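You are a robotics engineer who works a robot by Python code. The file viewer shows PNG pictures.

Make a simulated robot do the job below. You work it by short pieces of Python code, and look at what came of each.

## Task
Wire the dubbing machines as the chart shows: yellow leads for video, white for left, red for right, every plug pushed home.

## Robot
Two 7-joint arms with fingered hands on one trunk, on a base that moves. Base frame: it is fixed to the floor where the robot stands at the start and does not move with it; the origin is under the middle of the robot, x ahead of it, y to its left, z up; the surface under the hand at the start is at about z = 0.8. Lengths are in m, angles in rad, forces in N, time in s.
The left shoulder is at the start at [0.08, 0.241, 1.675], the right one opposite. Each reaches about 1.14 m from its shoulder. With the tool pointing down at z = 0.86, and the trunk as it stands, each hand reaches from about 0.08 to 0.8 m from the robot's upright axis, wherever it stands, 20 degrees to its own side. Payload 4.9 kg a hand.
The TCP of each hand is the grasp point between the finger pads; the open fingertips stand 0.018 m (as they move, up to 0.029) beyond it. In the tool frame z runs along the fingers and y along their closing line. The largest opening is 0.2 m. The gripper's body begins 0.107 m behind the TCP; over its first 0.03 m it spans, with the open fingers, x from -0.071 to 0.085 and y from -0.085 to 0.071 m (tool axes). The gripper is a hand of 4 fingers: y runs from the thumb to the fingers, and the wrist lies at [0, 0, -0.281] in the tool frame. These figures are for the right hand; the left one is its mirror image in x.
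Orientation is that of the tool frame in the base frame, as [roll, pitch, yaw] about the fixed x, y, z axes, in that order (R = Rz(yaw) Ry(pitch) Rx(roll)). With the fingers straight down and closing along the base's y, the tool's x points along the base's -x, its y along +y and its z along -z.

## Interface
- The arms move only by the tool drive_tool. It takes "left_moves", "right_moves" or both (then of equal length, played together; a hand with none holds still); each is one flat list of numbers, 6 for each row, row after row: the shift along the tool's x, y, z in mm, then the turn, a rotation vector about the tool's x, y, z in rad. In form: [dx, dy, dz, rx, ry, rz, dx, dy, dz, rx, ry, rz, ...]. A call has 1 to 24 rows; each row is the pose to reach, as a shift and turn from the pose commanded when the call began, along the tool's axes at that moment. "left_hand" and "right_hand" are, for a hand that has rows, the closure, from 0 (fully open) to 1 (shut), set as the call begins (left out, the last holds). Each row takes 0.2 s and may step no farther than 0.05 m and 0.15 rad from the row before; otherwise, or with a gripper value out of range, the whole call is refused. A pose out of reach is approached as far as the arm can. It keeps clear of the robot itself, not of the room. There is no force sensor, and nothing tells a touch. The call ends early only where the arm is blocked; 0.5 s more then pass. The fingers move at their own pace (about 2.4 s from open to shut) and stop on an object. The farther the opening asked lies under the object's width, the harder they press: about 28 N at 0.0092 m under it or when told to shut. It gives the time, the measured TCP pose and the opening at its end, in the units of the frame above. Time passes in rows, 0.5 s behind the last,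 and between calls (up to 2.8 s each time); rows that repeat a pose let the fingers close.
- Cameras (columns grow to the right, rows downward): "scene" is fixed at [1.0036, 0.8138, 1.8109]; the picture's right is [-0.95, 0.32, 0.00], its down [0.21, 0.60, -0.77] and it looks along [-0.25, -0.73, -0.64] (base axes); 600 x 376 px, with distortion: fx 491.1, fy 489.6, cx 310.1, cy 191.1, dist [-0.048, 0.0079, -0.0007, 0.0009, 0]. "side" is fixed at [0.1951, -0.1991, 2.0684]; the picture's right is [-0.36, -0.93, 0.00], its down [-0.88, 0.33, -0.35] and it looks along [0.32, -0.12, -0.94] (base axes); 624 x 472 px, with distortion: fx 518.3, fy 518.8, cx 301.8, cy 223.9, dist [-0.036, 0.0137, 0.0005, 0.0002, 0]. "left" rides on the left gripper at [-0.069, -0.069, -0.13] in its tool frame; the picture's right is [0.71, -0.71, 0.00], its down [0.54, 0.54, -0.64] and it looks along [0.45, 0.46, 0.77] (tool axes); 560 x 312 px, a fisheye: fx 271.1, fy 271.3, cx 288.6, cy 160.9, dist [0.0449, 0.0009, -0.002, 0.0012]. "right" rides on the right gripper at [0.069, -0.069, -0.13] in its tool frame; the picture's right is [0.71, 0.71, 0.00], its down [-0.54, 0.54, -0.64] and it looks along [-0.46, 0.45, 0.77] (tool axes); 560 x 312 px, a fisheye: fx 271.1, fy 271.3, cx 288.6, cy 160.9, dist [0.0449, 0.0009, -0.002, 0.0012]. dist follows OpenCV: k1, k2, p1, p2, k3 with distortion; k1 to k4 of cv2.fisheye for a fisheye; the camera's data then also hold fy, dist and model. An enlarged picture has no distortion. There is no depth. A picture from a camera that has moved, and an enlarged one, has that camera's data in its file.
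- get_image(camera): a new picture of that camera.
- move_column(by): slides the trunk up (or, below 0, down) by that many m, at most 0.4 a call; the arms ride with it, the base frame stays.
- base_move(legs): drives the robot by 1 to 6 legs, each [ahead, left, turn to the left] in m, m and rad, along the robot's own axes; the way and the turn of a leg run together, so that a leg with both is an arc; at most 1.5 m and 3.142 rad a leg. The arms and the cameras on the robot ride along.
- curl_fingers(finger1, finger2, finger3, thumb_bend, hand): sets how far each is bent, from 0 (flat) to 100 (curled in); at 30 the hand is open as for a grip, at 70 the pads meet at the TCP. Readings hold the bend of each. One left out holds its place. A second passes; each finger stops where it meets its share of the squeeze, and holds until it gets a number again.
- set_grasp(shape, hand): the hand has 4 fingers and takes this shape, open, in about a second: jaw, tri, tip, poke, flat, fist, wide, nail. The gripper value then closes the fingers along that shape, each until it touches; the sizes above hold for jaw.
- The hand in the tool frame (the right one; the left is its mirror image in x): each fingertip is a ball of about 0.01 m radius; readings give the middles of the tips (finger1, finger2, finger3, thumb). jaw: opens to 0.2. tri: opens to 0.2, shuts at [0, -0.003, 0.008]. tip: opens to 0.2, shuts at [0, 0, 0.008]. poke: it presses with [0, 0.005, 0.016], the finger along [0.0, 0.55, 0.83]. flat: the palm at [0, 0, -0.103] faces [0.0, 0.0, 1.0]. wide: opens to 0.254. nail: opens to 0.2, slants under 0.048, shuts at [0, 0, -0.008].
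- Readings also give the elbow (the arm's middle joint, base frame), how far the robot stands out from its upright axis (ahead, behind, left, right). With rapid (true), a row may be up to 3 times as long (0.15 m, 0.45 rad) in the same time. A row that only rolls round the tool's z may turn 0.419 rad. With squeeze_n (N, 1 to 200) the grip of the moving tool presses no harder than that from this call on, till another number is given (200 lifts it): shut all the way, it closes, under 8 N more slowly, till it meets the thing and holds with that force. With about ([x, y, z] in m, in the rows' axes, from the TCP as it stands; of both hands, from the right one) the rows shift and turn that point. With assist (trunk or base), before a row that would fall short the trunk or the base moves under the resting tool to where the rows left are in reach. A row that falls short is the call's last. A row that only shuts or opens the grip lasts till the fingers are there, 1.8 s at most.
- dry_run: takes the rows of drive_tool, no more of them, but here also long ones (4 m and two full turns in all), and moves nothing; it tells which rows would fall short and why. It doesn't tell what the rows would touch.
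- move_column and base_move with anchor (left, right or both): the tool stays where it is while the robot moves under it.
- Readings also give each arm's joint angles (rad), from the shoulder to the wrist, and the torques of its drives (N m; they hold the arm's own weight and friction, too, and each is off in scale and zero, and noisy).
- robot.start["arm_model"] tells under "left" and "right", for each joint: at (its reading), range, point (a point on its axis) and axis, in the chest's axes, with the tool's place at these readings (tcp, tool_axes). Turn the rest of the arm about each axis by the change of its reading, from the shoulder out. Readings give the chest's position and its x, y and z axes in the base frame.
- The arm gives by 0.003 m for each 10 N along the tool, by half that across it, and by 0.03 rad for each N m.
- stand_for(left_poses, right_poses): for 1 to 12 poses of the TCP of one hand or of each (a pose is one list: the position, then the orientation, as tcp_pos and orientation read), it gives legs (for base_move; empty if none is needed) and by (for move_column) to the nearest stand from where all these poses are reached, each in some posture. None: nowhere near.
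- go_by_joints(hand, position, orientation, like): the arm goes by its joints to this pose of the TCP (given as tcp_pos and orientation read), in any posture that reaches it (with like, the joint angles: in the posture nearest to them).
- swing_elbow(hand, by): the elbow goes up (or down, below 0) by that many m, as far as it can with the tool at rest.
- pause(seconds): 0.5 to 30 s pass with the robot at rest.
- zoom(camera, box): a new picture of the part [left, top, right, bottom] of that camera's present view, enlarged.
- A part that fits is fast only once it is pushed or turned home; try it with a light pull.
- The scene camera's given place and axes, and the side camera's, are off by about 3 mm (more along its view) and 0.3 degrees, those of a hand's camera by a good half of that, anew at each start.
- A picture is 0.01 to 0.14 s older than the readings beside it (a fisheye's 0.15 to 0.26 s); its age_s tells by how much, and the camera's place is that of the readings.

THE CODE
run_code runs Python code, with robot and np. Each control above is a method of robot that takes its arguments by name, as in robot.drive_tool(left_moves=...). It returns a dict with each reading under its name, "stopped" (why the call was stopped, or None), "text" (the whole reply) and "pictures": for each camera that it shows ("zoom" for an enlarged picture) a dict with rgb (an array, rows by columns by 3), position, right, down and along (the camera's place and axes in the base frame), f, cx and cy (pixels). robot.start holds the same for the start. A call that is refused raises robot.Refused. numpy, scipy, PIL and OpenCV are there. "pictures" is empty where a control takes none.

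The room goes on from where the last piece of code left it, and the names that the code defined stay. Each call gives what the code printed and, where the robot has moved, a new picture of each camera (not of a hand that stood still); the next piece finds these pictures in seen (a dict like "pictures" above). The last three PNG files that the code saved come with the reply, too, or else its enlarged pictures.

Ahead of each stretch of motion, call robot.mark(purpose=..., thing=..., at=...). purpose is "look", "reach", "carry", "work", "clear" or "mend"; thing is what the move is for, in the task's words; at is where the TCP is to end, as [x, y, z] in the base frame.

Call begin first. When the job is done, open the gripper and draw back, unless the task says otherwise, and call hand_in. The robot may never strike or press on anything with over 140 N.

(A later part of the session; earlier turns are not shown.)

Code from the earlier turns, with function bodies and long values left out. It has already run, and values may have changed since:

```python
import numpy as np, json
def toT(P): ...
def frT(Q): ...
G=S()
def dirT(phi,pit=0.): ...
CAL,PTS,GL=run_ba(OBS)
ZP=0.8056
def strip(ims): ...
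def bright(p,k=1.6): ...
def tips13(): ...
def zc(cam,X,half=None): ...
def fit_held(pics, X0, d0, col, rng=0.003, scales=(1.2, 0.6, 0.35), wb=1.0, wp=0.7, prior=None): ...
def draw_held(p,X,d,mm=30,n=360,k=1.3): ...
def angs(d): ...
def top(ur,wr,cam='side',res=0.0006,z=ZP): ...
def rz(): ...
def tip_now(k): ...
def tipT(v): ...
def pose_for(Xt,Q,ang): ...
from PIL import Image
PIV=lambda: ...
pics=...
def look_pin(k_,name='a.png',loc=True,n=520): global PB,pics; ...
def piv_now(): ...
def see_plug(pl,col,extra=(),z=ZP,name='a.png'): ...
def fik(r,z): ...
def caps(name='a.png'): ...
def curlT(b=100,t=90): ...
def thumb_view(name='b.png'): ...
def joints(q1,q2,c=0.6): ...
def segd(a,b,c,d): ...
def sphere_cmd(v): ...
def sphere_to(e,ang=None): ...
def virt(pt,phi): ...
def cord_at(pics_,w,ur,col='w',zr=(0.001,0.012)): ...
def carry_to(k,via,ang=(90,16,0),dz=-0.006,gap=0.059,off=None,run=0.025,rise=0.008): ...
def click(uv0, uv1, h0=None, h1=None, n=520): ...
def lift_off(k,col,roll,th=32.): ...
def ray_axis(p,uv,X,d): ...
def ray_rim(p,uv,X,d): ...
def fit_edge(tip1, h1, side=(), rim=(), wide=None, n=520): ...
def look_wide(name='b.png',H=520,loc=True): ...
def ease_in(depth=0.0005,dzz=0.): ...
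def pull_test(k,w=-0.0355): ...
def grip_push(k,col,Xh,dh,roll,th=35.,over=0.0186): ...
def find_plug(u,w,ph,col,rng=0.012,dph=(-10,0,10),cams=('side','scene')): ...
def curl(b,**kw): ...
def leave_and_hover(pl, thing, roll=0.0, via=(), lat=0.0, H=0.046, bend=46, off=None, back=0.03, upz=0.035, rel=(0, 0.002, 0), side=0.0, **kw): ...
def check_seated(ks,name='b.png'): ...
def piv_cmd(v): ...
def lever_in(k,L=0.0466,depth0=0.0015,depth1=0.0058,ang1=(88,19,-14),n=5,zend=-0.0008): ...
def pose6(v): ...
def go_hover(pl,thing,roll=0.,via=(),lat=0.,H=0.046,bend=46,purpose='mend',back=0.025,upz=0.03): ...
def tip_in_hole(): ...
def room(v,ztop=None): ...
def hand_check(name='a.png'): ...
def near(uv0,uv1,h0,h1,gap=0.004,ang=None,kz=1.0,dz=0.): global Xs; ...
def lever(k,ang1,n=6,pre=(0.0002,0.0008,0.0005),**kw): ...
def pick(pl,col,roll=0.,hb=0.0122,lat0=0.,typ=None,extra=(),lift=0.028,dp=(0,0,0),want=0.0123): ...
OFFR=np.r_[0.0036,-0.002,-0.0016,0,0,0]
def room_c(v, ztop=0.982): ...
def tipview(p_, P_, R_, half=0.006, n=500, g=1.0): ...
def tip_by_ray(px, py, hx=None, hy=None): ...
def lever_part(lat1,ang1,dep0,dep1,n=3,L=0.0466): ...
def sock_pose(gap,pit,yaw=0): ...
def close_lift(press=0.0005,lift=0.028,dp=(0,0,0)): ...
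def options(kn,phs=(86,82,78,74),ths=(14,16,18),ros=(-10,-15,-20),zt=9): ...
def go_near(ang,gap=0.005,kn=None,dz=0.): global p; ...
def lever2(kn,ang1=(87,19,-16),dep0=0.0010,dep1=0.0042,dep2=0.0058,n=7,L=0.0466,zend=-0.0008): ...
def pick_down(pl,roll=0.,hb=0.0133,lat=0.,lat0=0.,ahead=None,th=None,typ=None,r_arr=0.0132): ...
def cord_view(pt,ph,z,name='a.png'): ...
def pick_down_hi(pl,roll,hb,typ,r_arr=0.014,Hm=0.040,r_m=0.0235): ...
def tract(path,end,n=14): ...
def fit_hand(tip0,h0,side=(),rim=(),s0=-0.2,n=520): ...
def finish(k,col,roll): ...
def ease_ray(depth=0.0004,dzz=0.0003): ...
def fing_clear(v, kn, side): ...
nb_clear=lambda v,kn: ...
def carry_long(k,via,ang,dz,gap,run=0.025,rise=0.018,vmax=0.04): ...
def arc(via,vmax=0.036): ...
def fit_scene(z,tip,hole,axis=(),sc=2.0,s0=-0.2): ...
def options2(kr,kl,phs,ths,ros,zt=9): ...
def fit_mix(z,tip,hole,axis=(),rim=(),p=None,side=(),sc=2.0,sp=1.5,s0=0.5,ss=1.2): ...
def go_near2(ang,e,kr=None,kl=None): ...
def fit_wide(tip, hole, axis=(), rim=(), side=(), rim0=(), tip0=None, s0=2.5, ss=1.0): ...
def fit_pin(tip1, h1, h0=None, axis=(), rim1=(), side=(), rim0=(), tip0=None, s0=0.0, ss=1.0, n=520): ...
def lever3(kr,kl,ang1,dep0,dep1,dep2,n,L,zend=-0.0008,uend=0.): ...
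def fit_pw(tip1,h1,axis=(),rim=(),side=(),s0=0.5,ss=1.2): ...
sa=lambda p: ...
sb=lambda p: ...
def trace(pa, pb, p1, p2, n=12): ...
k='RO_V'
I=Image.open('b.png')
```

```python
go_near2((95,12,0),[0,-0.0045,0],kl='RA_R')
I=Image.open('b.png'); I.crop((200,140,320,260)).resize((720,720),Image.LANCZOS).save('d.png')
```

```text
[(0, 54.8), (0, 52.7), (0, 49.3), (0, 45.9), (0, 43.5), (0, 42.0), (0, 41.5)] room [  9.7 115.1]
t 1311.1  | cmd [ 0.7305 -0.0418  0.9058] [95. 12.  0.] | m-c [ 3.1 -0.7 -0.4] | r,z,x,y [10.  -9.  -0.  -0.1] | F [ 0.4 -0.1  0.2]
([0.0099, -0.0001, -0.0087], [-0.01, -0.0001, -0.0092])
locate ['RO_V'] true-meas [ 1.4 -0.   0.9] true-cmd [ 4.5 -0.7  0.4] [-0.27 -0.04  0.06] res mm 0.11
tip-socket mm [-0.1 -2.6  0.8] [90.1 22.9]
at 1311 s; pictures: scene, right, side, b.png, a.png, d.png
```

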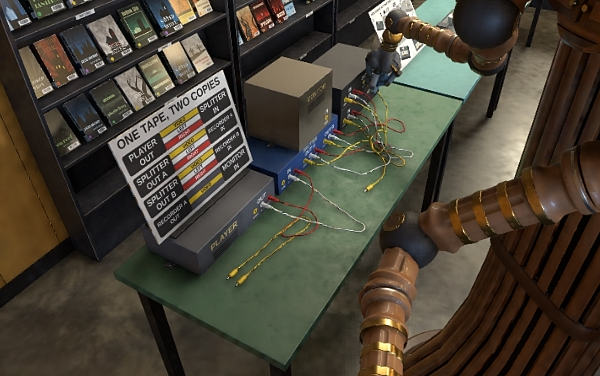

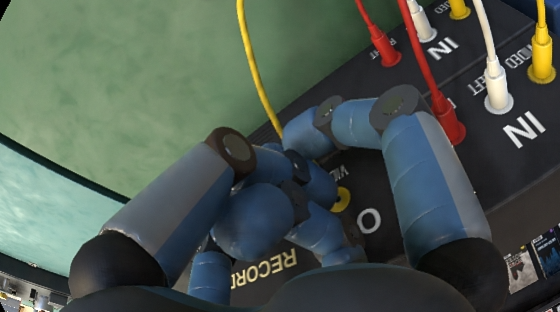

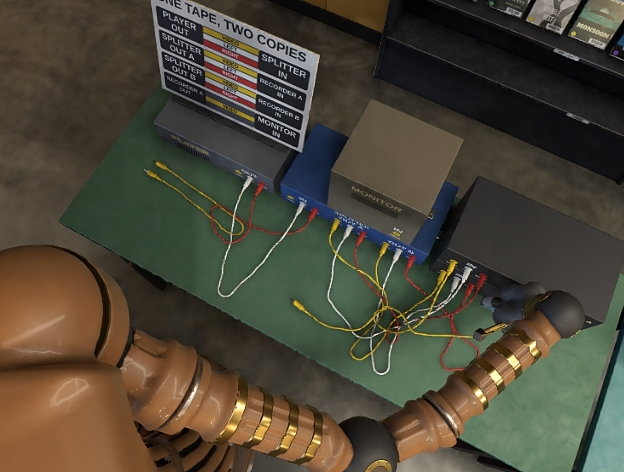

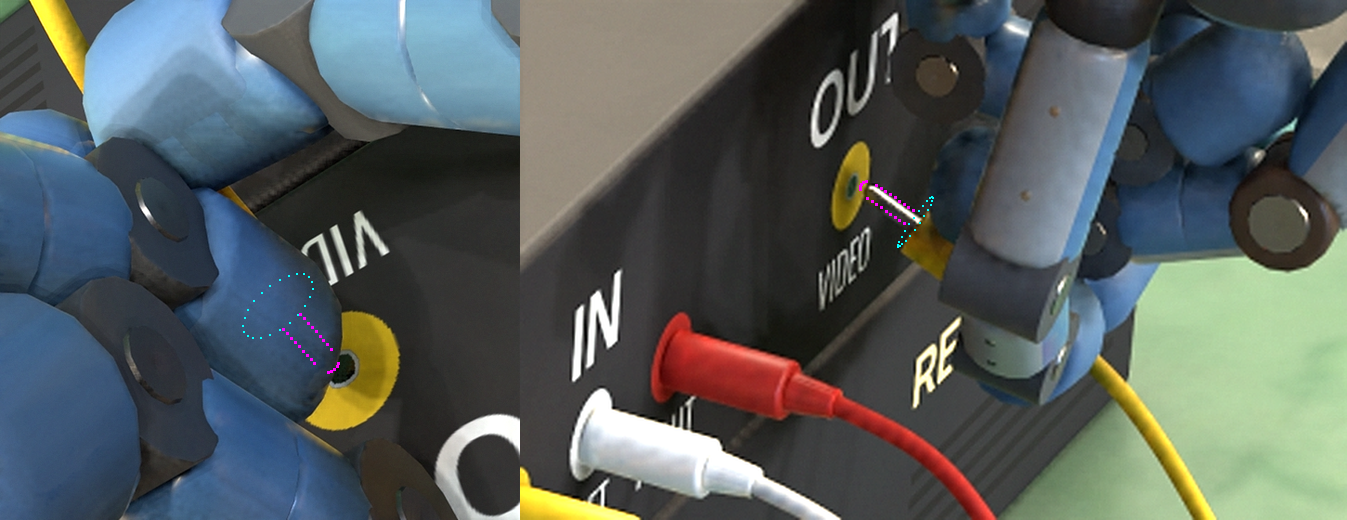

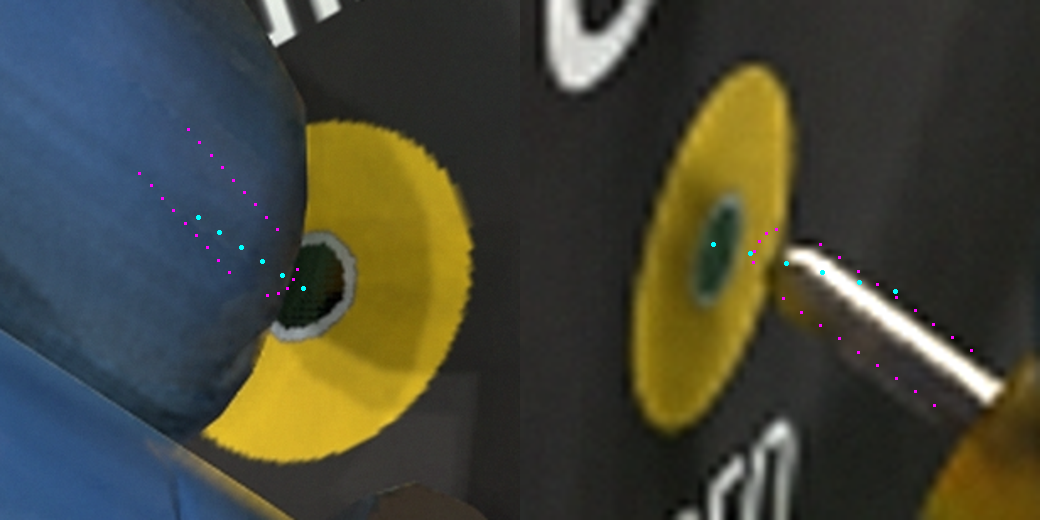

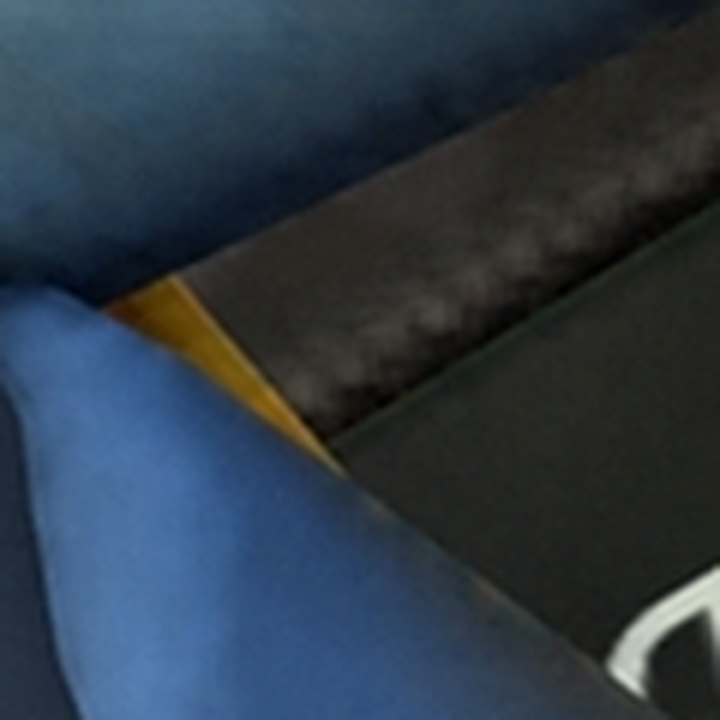

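```python
fit_pw((803,284),(719,248),axis=[(880,343),(960,402)],rim=[(1030,358),(975,425),(925,495)],side=[(229.7,186.3),(243.3,202.5),(257,218.3)],s0=0.8)
print(np.round(G.e_s*1000,1)); C=toT(np.array(pics[1]['position'])); print((PTS[k]-C)/np.linalg.norm(PTS[k]-C))
look_wide(loc=False)
```

```text
[ 0.2  9.6 -6.2  0.1  0.6] 2.42 [-0.4  0.5  0.3  0.7  0.9  0.4  1.2 -0.1 -0.1  0.1] [ 1.2 -4.1 -1.5] [88.1 21.5]
[ 0.2  9.6 -6.2  0.1  0.6] 2.42 [-0.4  0.5  0.3  0.7  0.9  0.4  1.2 -0.1 -0.1  0.1] [ 1.2 -4.1 -1.5] [88.1 21.5]
[ 0.2  9.6 -6.2  0.1  0.6] 2.42 [-0.4  0.5  0.3  0.7  0.9  0.4  1.2 -0.1 -0.1  0.1] [ 1.2 -4.1 -1.5] [88.1 21.5]
[ 1.2 -4.1 -1.5]
[ 0.8174  0.3509 -0.4569]
at 1311 s; pictures: b.png
```

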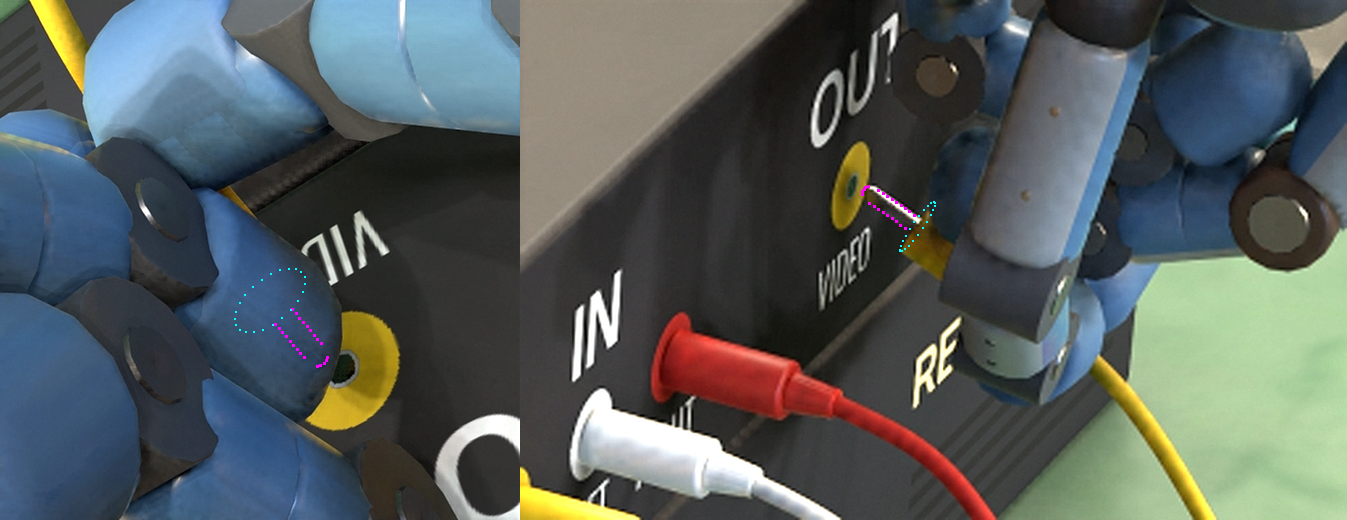

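```python
G.e_s=np.array([0.0009,-0.0042,-0.0013]); ease_in(0.0005,dzz=0.0002); print(tips13()); look_wide(); look_pin(k,loc=False); print(np.round(piv_now()*1000,1))
```

```text
t 1312.3  | cmd [ 0.7296 -0.0371  0.9073] [95. 12.  0.] | m-c [ 2.8 -1.1 -0.8] | r,z,x,y [10.  -9.  -0.  -0.1] | F [ 0.4 -0.3  0.7]
([0.0099, -0.0001, -0.0087], [-0.01, -0.0001, -0.0092])
locate ['RO_V'] true-meas [ 1.  -0.3  0.3] true-cmd [ 3.8 -1.4 -0.5] [-0.27 -0.04  0.06] res mm 0.08
[ -1.7 -43.5 -17.5]
at 1312 s; pictures: scene, right, side, b.png, a.png
```

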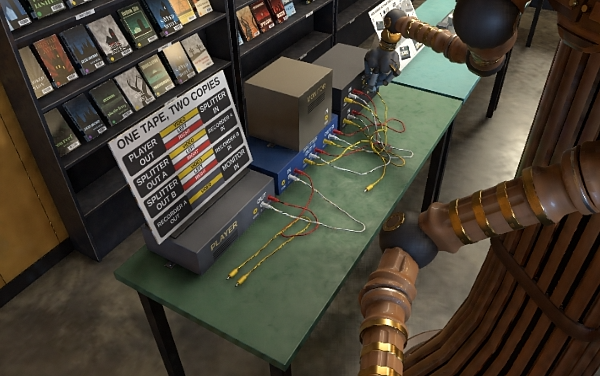

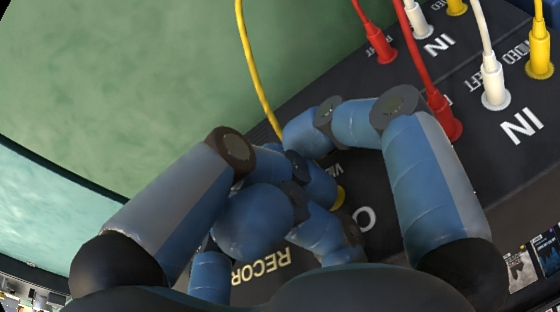

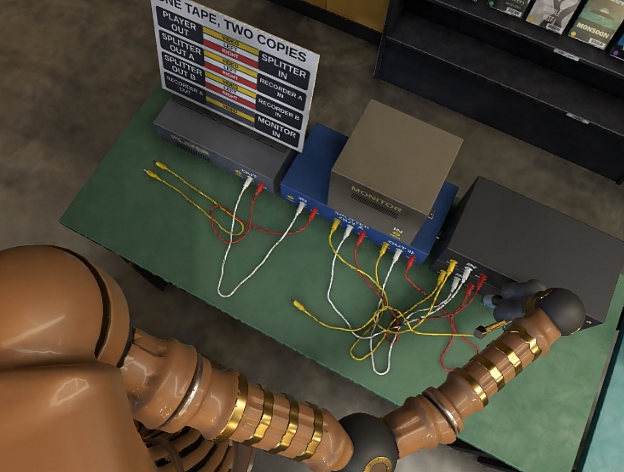

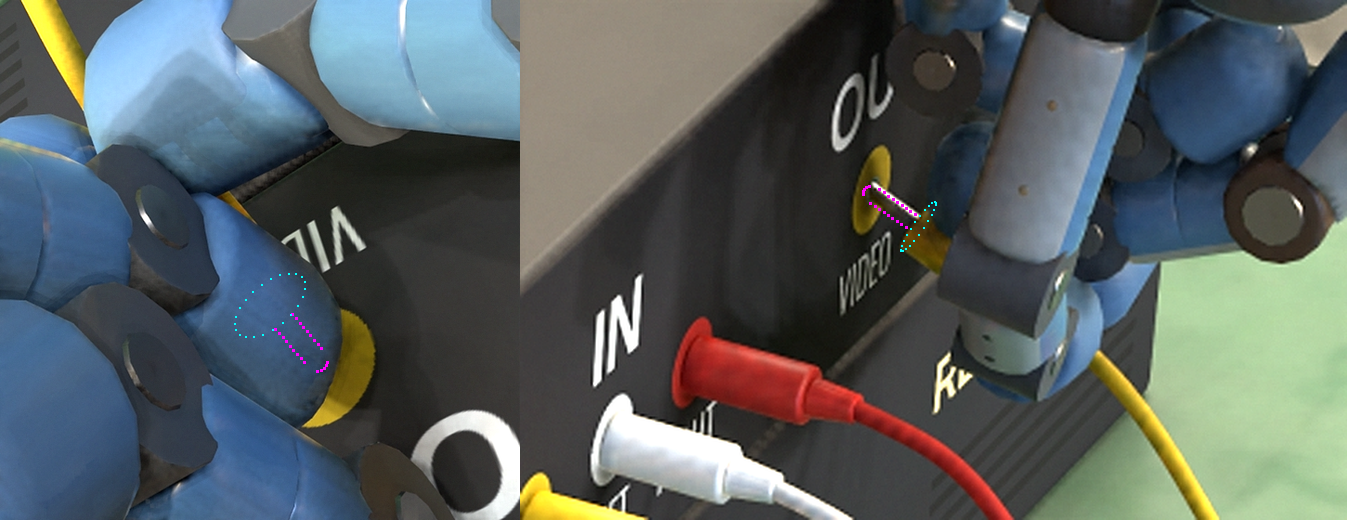

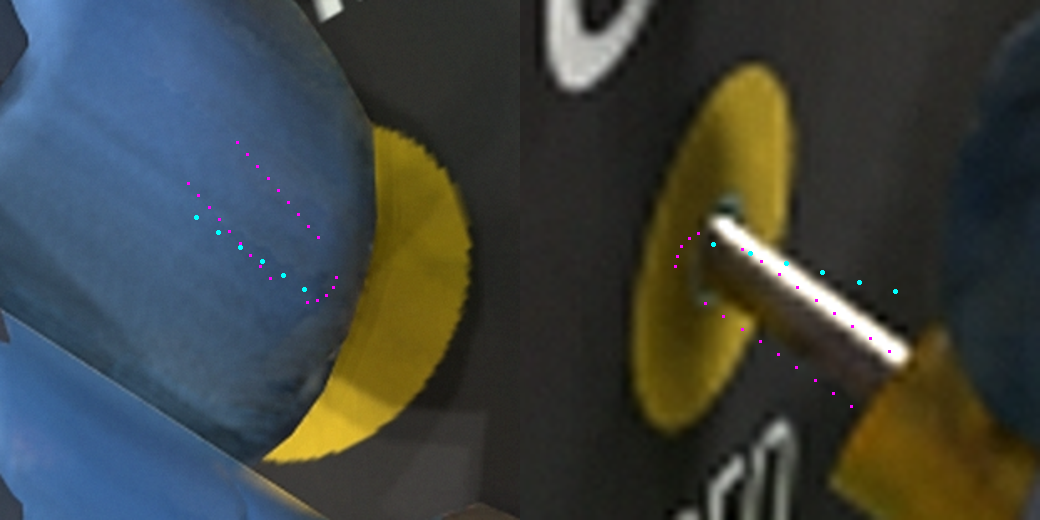

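```python
lever3(None,'RA_R',(91,18,-3),0.0010,0.0042,0.006,6,0.0466); look_wide(loc=False)
```

```text
pivot [ -1.7 -43.5 -17.5] depth now -0.4
[(0, 37.8, 3.6), (0, 39.1, 6.0), (0, 40.3, 7.8), (0, 41.5, 9.4), (0, 42.6, 10.8), (0, 43.7, 11.9), (0, 44.7, 12.6), (0, 44.4, 11.7), (0, 44.1, 10.8)]
t 1314.3  | cmd [ 0.7314 -0.034   0.9241] [91. 18. -3.] | m-c [ 3.1 -1.8  0.1] | r,z,x,y [10.2 -8.2 -0.7 -0.6] | F [0.1 3.2 0.6]
([0.0095, -0.0009, -0.0083], [-0.0109, -0.0004, -0.0081])
locate ['RO_V'] true-meas [ 0.5 -0.5 -0.3] true-cmd [ 3.6 -2.3 -0.2] [-0.16  0.08  0.19] res mm 0.06
pivot [ -0.3 -41.5  -0.4]
at 1314 s; pictures: scene, right, side, a.png, b.png
```

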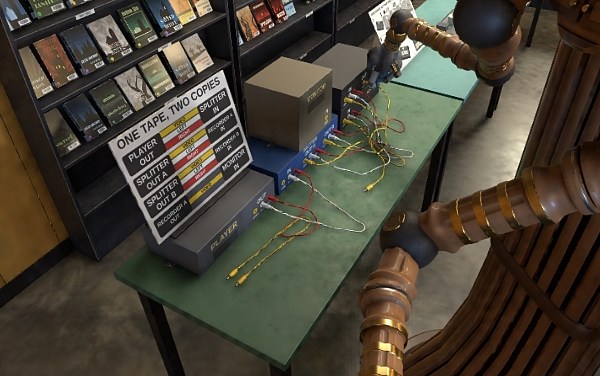

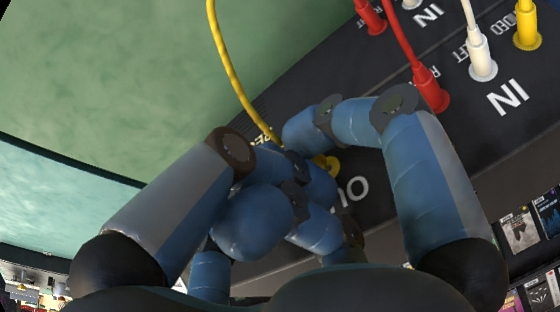

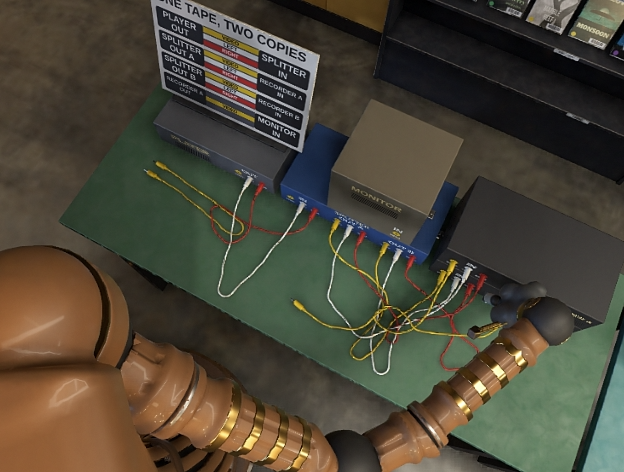

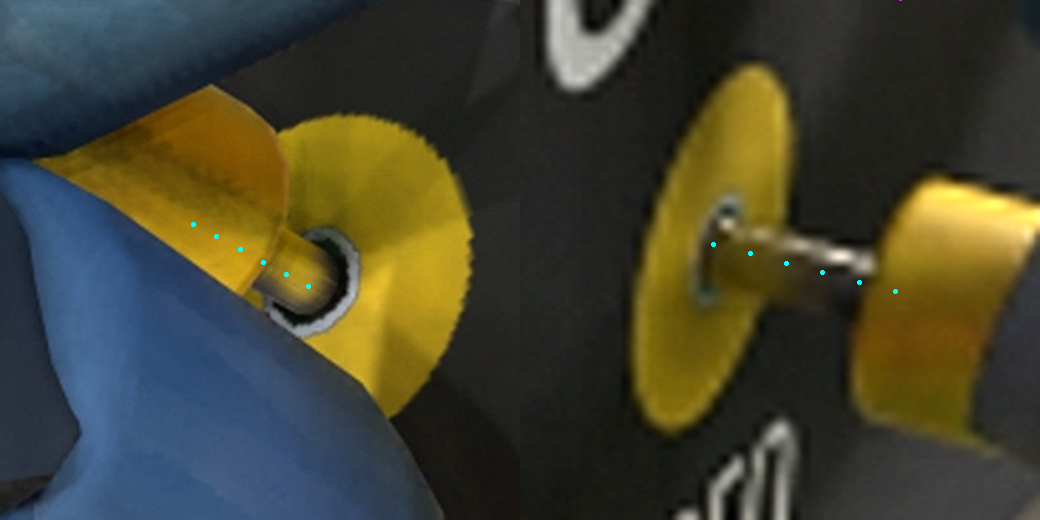

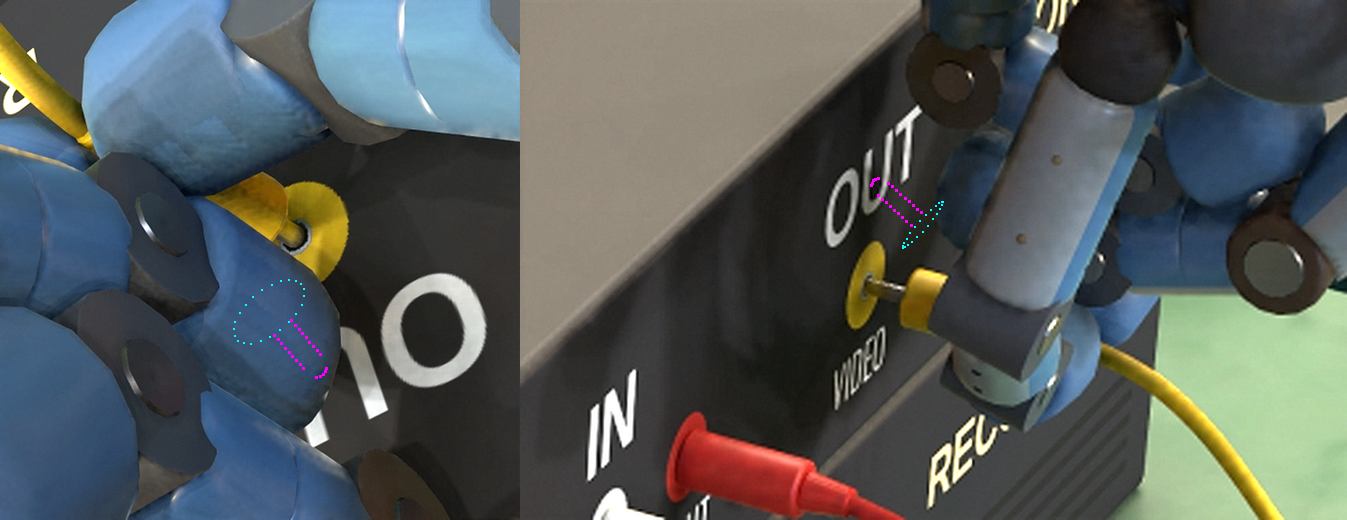

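```python
print(finish(k,'y',-5))
```

```text
t 1316.1  | cmd [ 0.7317 -0.0398  0.9427] [90. 32. -5.] | m-c [ 2.7 -1.6 -0.7] | r,z,x,y [ 9.  -8.8  0.4  0.3] | F [ 0.2  0.2 -0.6]
curl 65.5 t 1317.4  | cmd [ 0.7317 -0.0398  0.9427] [90. 32. -5.] | m-c [ 2.7 -1.6 -0.7] | r,z,x,y [18.7  5.7  0.   0.2] | F [ 0.  -0.2  0. ]
[[0.0187, 0.0001, 0.0049], [-0.0003, -0.024, -0.0711], [-0.0187, 0.0003, 0.0065], [0.0002, 0.0237, -0.0291]]
locate [] true-meas [0. 0. 0.] true-cmd [ 2.7 -1.6 -0.7] [ 0.1  -0.22 -0.04] res mm None
gap mm 10.4 pitch 7.5 yaw -3.6 score 0.36
relief in tool [ 3.8 -9.2 27.9] tips [-0.0011 -0.0471  0.0184]
grip at [ -2.7 -43.2  -6.2]
t 1319.1  | cmd [ 0.7298 -0.0368  0.9196] [86.4 37.  -5. ] | m-c [ 4.7 -0.5  0.9] | r,z,x,y [21.8  8.   0.3  0.4] | F [ 0.2 -0.2 -0. ]
locate ['RO_V'] true-meas [ 0.1 -0.1 -0.3] true-cmd [ 4.8 -0.7  0.6] [ 0.21  0.21 -0.04] res mm 0.03
miss [-2.1 -0.9 -0.7]
t 1319.8  | cmd [ 0.7284 -0.0375  0.9191] [86.4 37.  -5. ] | m-c [ 3.5 -0.2 -0.2] | r,z,x,y [21.8  8.   0.3  0.4] | F [-0.2 -0.3  0.1]
locate ['RO_V'] true-meas [ 1.2 -0.6  0.3] true-cmd [ 4.7 -0.8  0.1] [ 0.19  0.22 -0.04] res mm 0.09
curl 70 t 1321.1  | cmd [ 0.7284 -0.0375  0.9191] [86.4 37.  -5. ] | m-c [ 2.8 -2.4  1.4] | r,z,x,y [10.6 10.2 -0.  -0.4] | F [ 0.4  2.3 -0.7]
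curl 100 t 1322.0  | cmd [ 0.7284 -0.0375  0.9191] [86.4 37.  -5. ] | m-c [ 2.8 -1.7  1.3] | r,z,x,y [10.8  8.4  0.2 -0.4] | F [-0.   0.9 -0.4]
([0.011, -0.0003, 0.0078], [-0.0106, -0.0004, 0.0091])
t 1323.5  | cmd [ 0.7308 -0.0246  0.9288] [90. 35. -5.] | m-c [ 4.2 -4.4  0.4] | r,z,x,y [10.2  8.6  0.7 -4.4] | F [-0.1  9.2  0.6]
([0.0109, -0.0048, 0.0084], [-0.0096, -0.0039, 0.0089])
locate ['RO_V'] true-meas [ 0.8 -0.5 -0.2] true-cmd [ 5.  -4.9  0.2] [0.1  0.04 0.01] res mm 0.07
balls [  0.2 -37.5   0.2]
t 1324.8  | cmd [ 0.7299 -0.0127  0.9314] [90. 35. -5.] | m-c [ 5.2 -8.2 -0.3] | r,z,x,y [10.8  8.   0.2 -7.6] | F [ 0.4 15.9  1.3]
([0.011, -0.0073, 0.0078], [-0.0105, -0.0078, 0.0082])
locate ['RO_V'] true-meas [0.2 0.2 0.6] true-cmd [ 5.4 -8.   0.3] [ 0.16 -0.35  0.07] res mm 0.05
balls [  0.2 -31.6   1.6]
t 1326.0  | cmd [ 0.7317 -0.0309  0.9253] [90. 35. -5.] | m-c [ 2.6 -0.   0.9] | r,z,x,y [10.5  9.1  0.6  1.1] | F [-0.1 -1.9 -0.2]
([0.0111, 0.0015, 0.009], [-0.0099, 0.0007, 0.0093])
True
at 1326 s; pictures: scene, right, side, a.png
```

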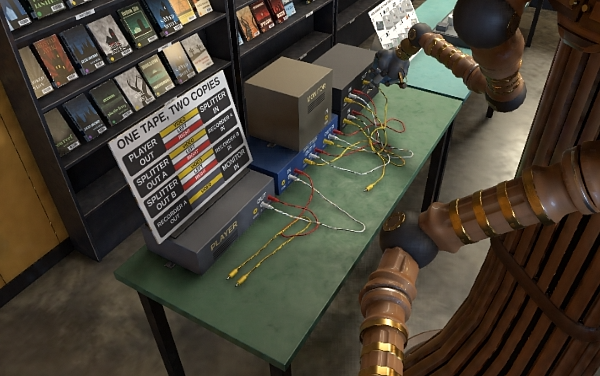

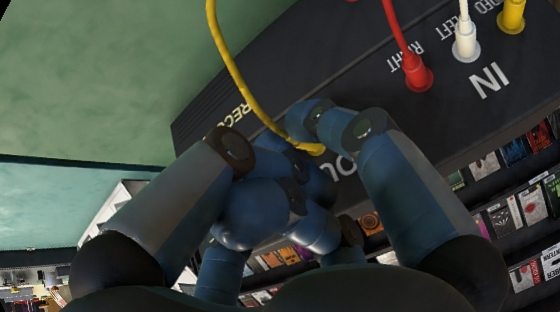

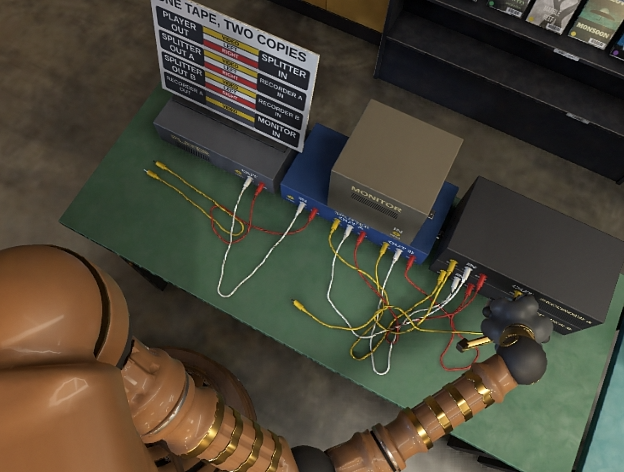

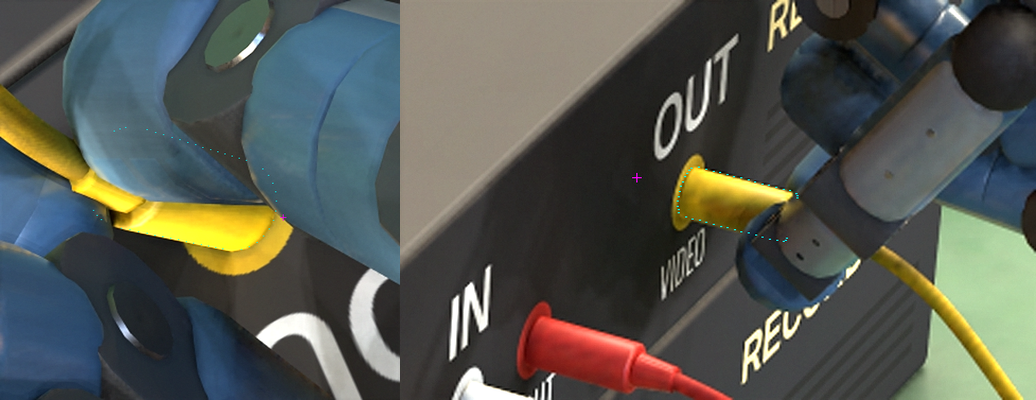

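```python
G.used.add(k)
top((0.1,0.8),(-0.36,0.02),cam='side',res=0.0006).save('a.png')
y3f=find_plug(0.30,-0.226,168,'y',rng=0.008)
X=frT([y3f[0],y3f[1],ZP]); ps=[zc('side',X,(26,19.7)),zc('scene',X,(20,12.5))]
Xh,dh,q=fit_held(ps,X,dirT(y3f[2]),'y',rng=0.002); print(np.round(toT(Xh),4),angs(dh),q)
strip([draw_held(a,Xh,dh,mm=60,n=450,k=1.3) for a in ps]).save('b.png')
X=frT([0.48,-0.17,0.84]); a=zc('side',X,(50,37.8)); b=zc('scene',X,(45,28.2))
strip([Image.fromarray(bright(q_,1.5)['rgb']).resize((int(q_['rgb'].shape[1]*560/q_['rgb'].shape[0]),560),Image.LANCZOS) for q_ in (a,b)]).save('c.png')
```

```text
[  0.2983  -0.229  167.439 ] 0.7
[ 0.2983 -0.2291  0.8057] [167.1  -0.7] [(np.float32(0.82), np.float32(0.4)), (np.float32(0.61), np.float32(0.41))]
at 1326 s; pictures: a.png, b.png, c.png
```

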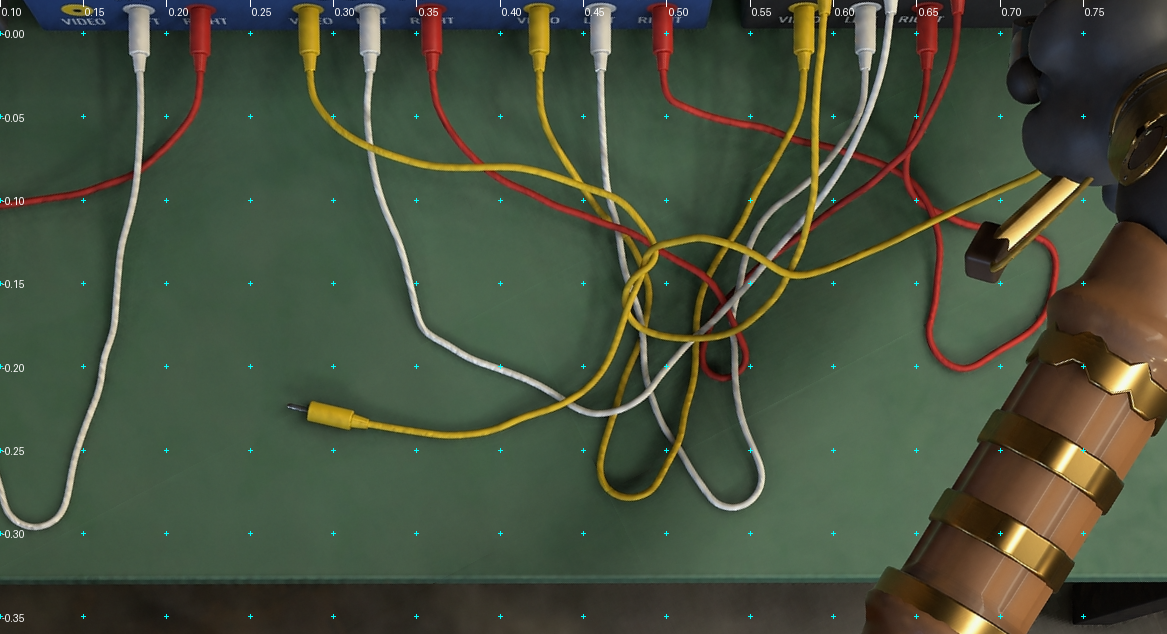

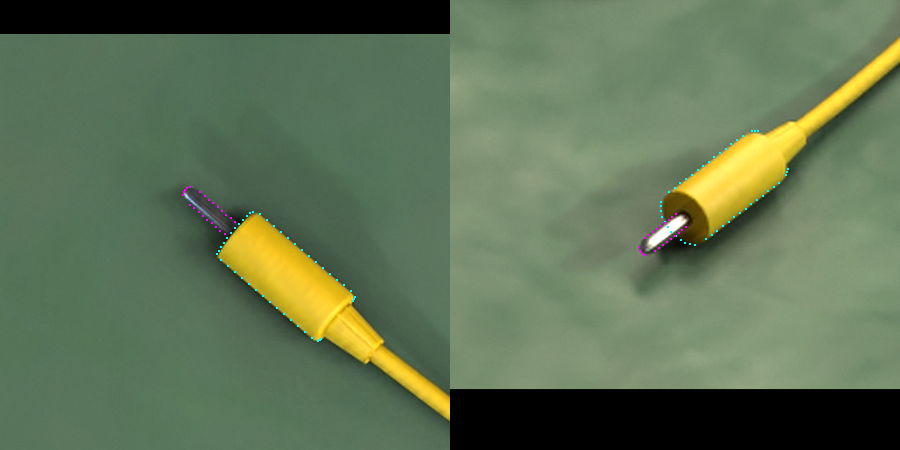

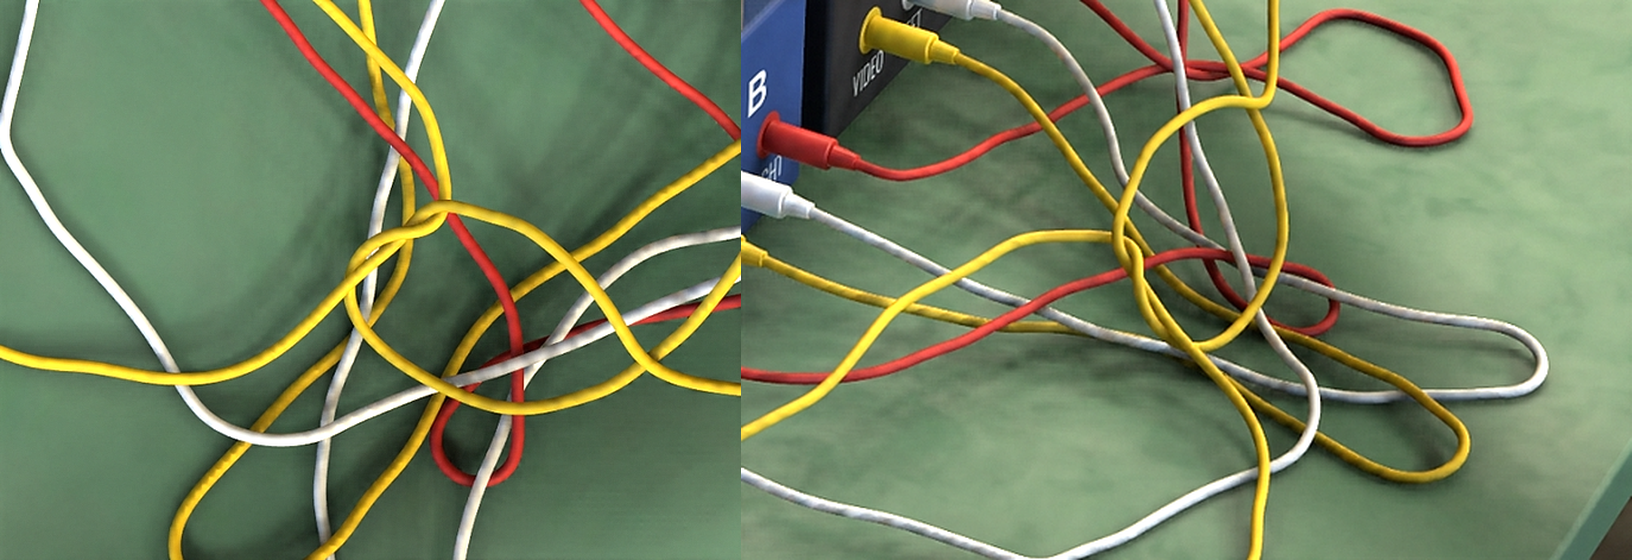

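```python
pl=np.array([0.2983,-0.2290,167.3])
ok=leave_and_hover(pl,'yellow lead for recorder A out to monitor, second plug',roll=0,via=[[0.66,-0.15,0.985,105,20,-3],[0.45,-0.205,0.94,145,8,0]],rel=(0,0.003,0.001))
print(ok)
if ok: pl2=see_plug(pl,'y'); check_seated(['RO_V'])
```

```text
t 1326.6  | cmd [ 0.7317 -0.0279  0.9263] [90. 35. -5.] | m-c [ 2.4 -1.2 -0.4] | r,z,x,y [11.1  9.1  0.   1.6] | F [ 0.7 -0.4  0.2]
curl 46 t 1327.9  | cmd [ 0.7317 -0.0279  0.9263] [90. 35. -5.] | m-c [ 2.8 -1.  -0.1] | r,z,x,y [16.1  9.5  0.1  0. ] | F [ 0.1  0.1 -0.4]
t 1329.2  | cmd [ 0.7317 -0.0609  0.9603] [90. 35. -5.] | m-c [ 2.4 -0.8  0.8] | r,z,x,y [21.8  8.7  0.3  0.1] | F [-0.1 -0.  -0.2]
15 rows
every row is in reach
t 1332.7  | cmd [ 0.3143 -0.2315  0.8371] [167.3   2.    0. ] | m-c [ 3.4 -0.8 -0.6] | r,z,x,y [69.8  8.4  0.3 -0.1] | F [0.  0.1 0.3]
[[0.0701, 0.0003, 0.0083], [0.0003, -0.025, -0.0728], [-0.0696, -0.0004, 0.0086], [0.0004, 0.0231, -0.024]] [-0.227, -0.885, 0.906, 2.199, 0.679, -1.536, -0.97]
True
locate [] true-meas [0. 0. 0.] true-cmd [ 3.4 -0.8 -0.6] [ 0.27 -0.19 -0.17] res mm None
hand cam [  0.2988  -0.2291 167.2381] 0.8 vs given [ 0.5 -0.1 -0.1]
two cams [ 0.2986 -0.2288  0.8053] [167.5   0. ] [(np.float32(0.8), np.float32(0.52)), (np.float32(0.61), np.float32(0.48))]
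at 1333 s; pictures: scene, right, side, a.png, b.png
```

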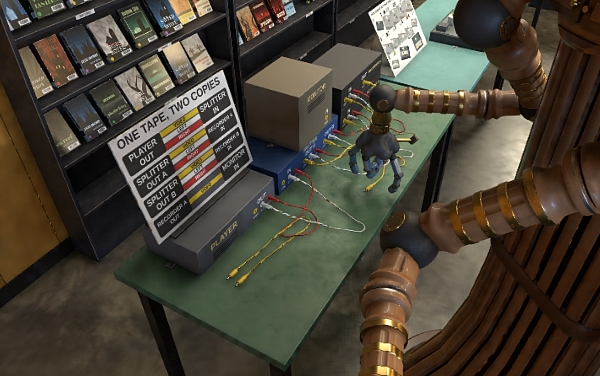

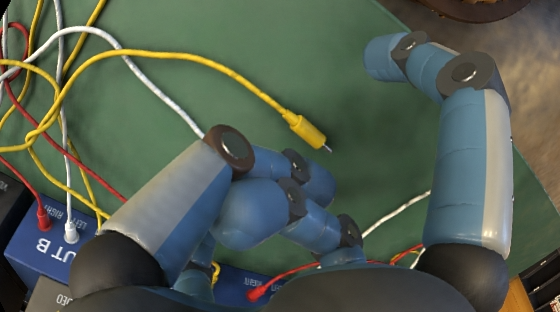

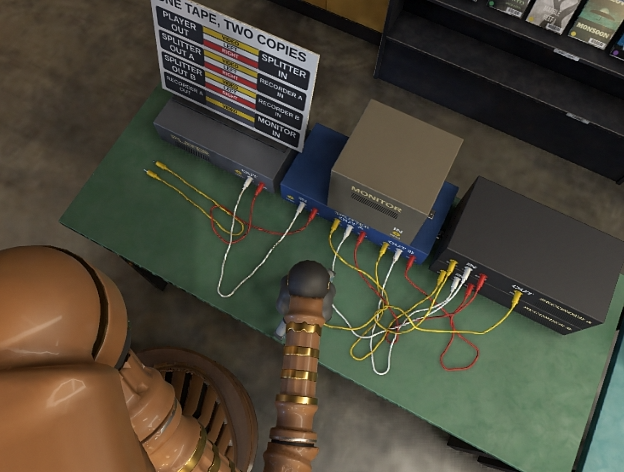

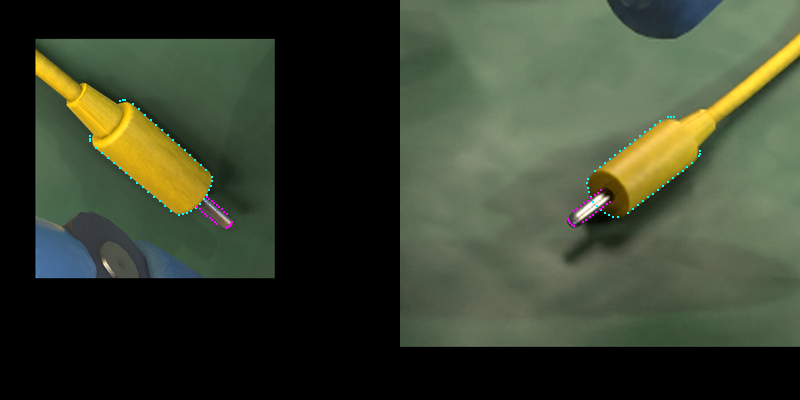

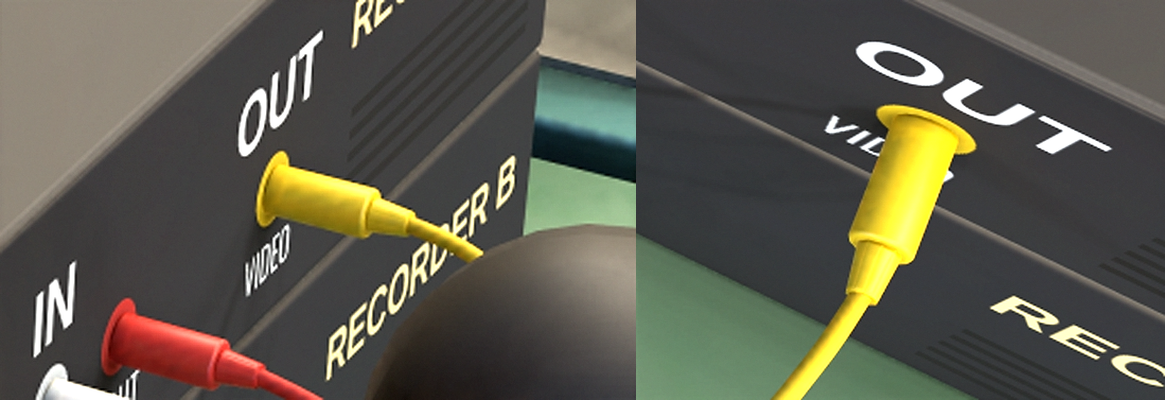

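```python
k='M_V'; G.ztop=9
pl=np.array([0.2987,-0.2290,167.3])
ok=pick(pl,'y',roll=0,typ=[0.0035,-0.0016,-0.001]); print(ok)
look_wide(); print(PTS[k])
```

```text
t 1333.3  | cmd [ 0.3152 -0.2324  0.8351] [167.3   2.    0. ] | m-c [ 4.  -0.5 -0.6] | r,z,x,y [69.8  8.4  0.3 -0.1] | F [ 0.3 -0.3  0.5]
curl 100 t 1334.6  | cmd [ 0.3152 -0.2324  0.8351] [167.3   2.    0. ] | m-c [ 3.9 -0.4 -0.6] | r,z,x,y [52.2  6.   0.9 -0.2] | F [ 0.2 -0.   0.4]
t 1336.3  | cmd [ 0.3152 -0.2324  0.8201] [167.3   2.    0. ] | m-c [ 3.4 -0.2 -0.7] | r,z,x,y [26.6 -2.7  0.2  0.2] | F [ 0.4 -0.3  1.6]
t 1340.0  | cmd [ 0.3152 -0.2324  0.8029] [167.3   2.    0. ] | m-c [ 3.7 -2.3  0.6] | r,z,x,y [ 10.8 -11.2   0.3  -0.2] | F [0.4 0.  1.1]
locate [] true-meas [0. 0. 0.] true-cmd [ 3.7 -2.3  0.6] [ 0.21 -0.19 -0.17] res mm None
balls z 15.1 final 14.4 press 2.0 rear face [-1.2  8.  -1.8]
t 1340.8  | cmd [ 0.3152 -0.2324  0.8009] [167.3   2.    0. ] | m-c [ 3.8 -1.  -0.9] | r,z,x,y [ 10.8 -11.6   0.3   0.5] | F [-0.1 -0.2  1. ]
curl 100 t 1341.8  | cmd [ 0.3152 -0.2324  0.8009] [167.3   2.    0. ] | m-c [ 3.9 -1.1 -0.9] | r,z,x,y [ 10.2 -11.1   1.    0.2] | F [0.1 0.  0.8]
t 1343.2  | cmd [ 0.3152 -0.2324  0.8289] [167.3   2.    0. ] | m-c [ 3.6 -0.5 -1.5] | r,z,x,y [ 10.2 -11.1   1.    0.2] | F [ 0.5 -0.   0.2]
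[[0.0113, -0.0001, -0.0111], [0.0002, -0.0197, -0.0733], [-0.0092, 0.0004, -0.0111], [-0.0002, 0.0254, -0.028]]
True
locate [] true-meas [0. 0. 0.] true-cmd [ 3.6 -0.5 -1.5] [ 0.21 -0.19 -0.29] res mm None
[0.4343 0.004  0.9257]
at 1343 s; pictures: scene, right, side, b.png
```

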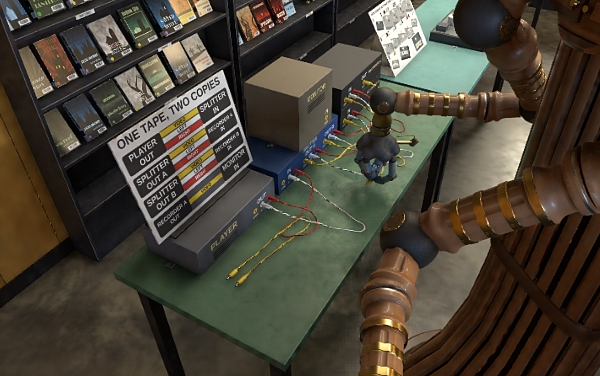

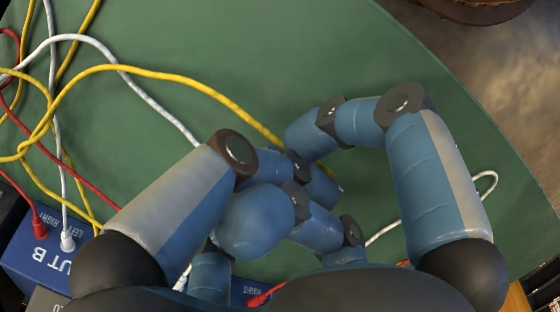

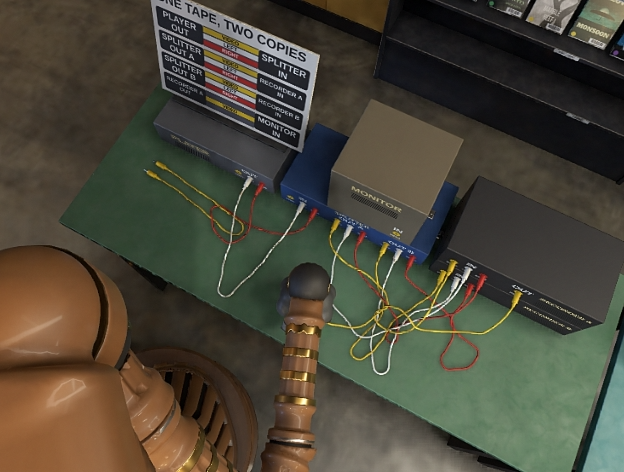

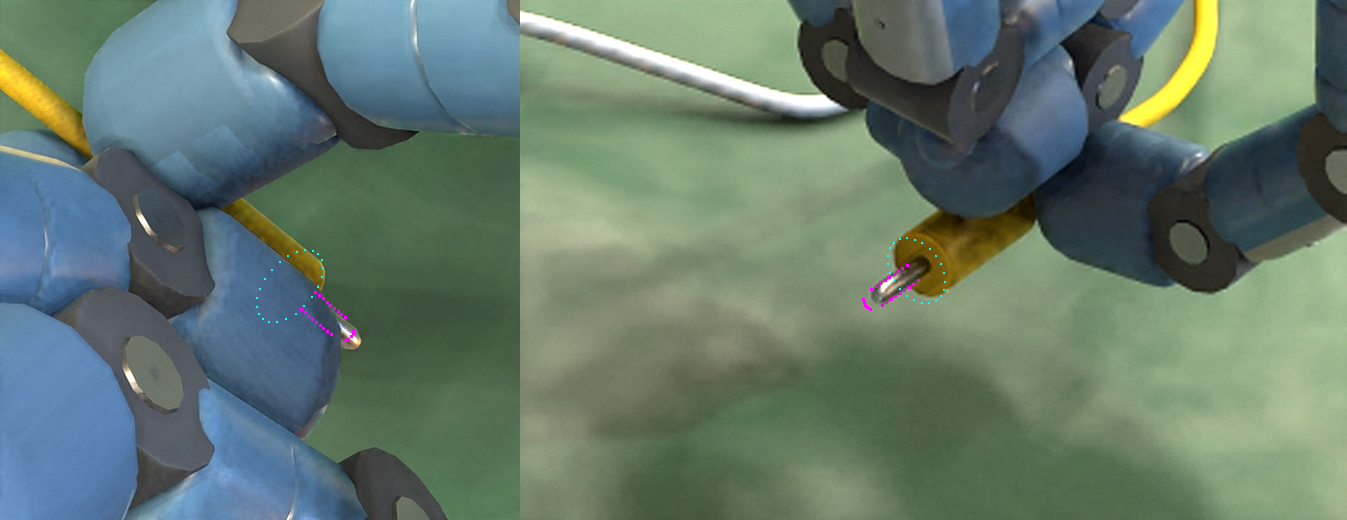

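```python
pre=pose_for(PIV(),PTS[k]+[0,-0.064,-0.008],[92,16,-3]); print(room(pre-OFFR),room_c(pre-OFFR,9))
carry_to(k,[[0.322,-0.218,0.865,155,6,0],[0.355,-0.165,0.915,125,12,-1],[0.405,-0.11,0.935,100,16,-3]],ang=(92,16,-3),dz=-0.008,gap=0.066,run=0.018,rise=0.008)
look_wide(); look_pin(k,loc=False); tip_now(k); G.xm=rz()[2]; G.zp=rz()[1]+0.0075
```

```text
[ 24.1 121.8] 28.7
15 rows
every row is in reach
t 1346.6  | cmd [ 0.4319 -0.059   0.9159] [92. 16. -3.] | m-c [ 4.9 -2.1  1.9] | r,z,x,y [  9.8 -11.5   0.6   0. ] | F [ 0.5  0.6 -0.9]
([0.0103, -0.0004, -0.0119], [-0.0092, 0.0004, -0.0111]) [-0.377, -0.492, 1.545, 2.025, 0.524, -1.672, -0.147]
locate ['M_V'] true-meas [-2.   0.1 -1.5] true-cmd [ 2.9 -2.   0.4] [ 0.31 -0.35  0.02] res mm 0.15
tip-socket mm [ -3.3 -20.3   8.6] [93.3 17.6]
at 1347 s; pictures: scene, right, side, b.png, a.png
```

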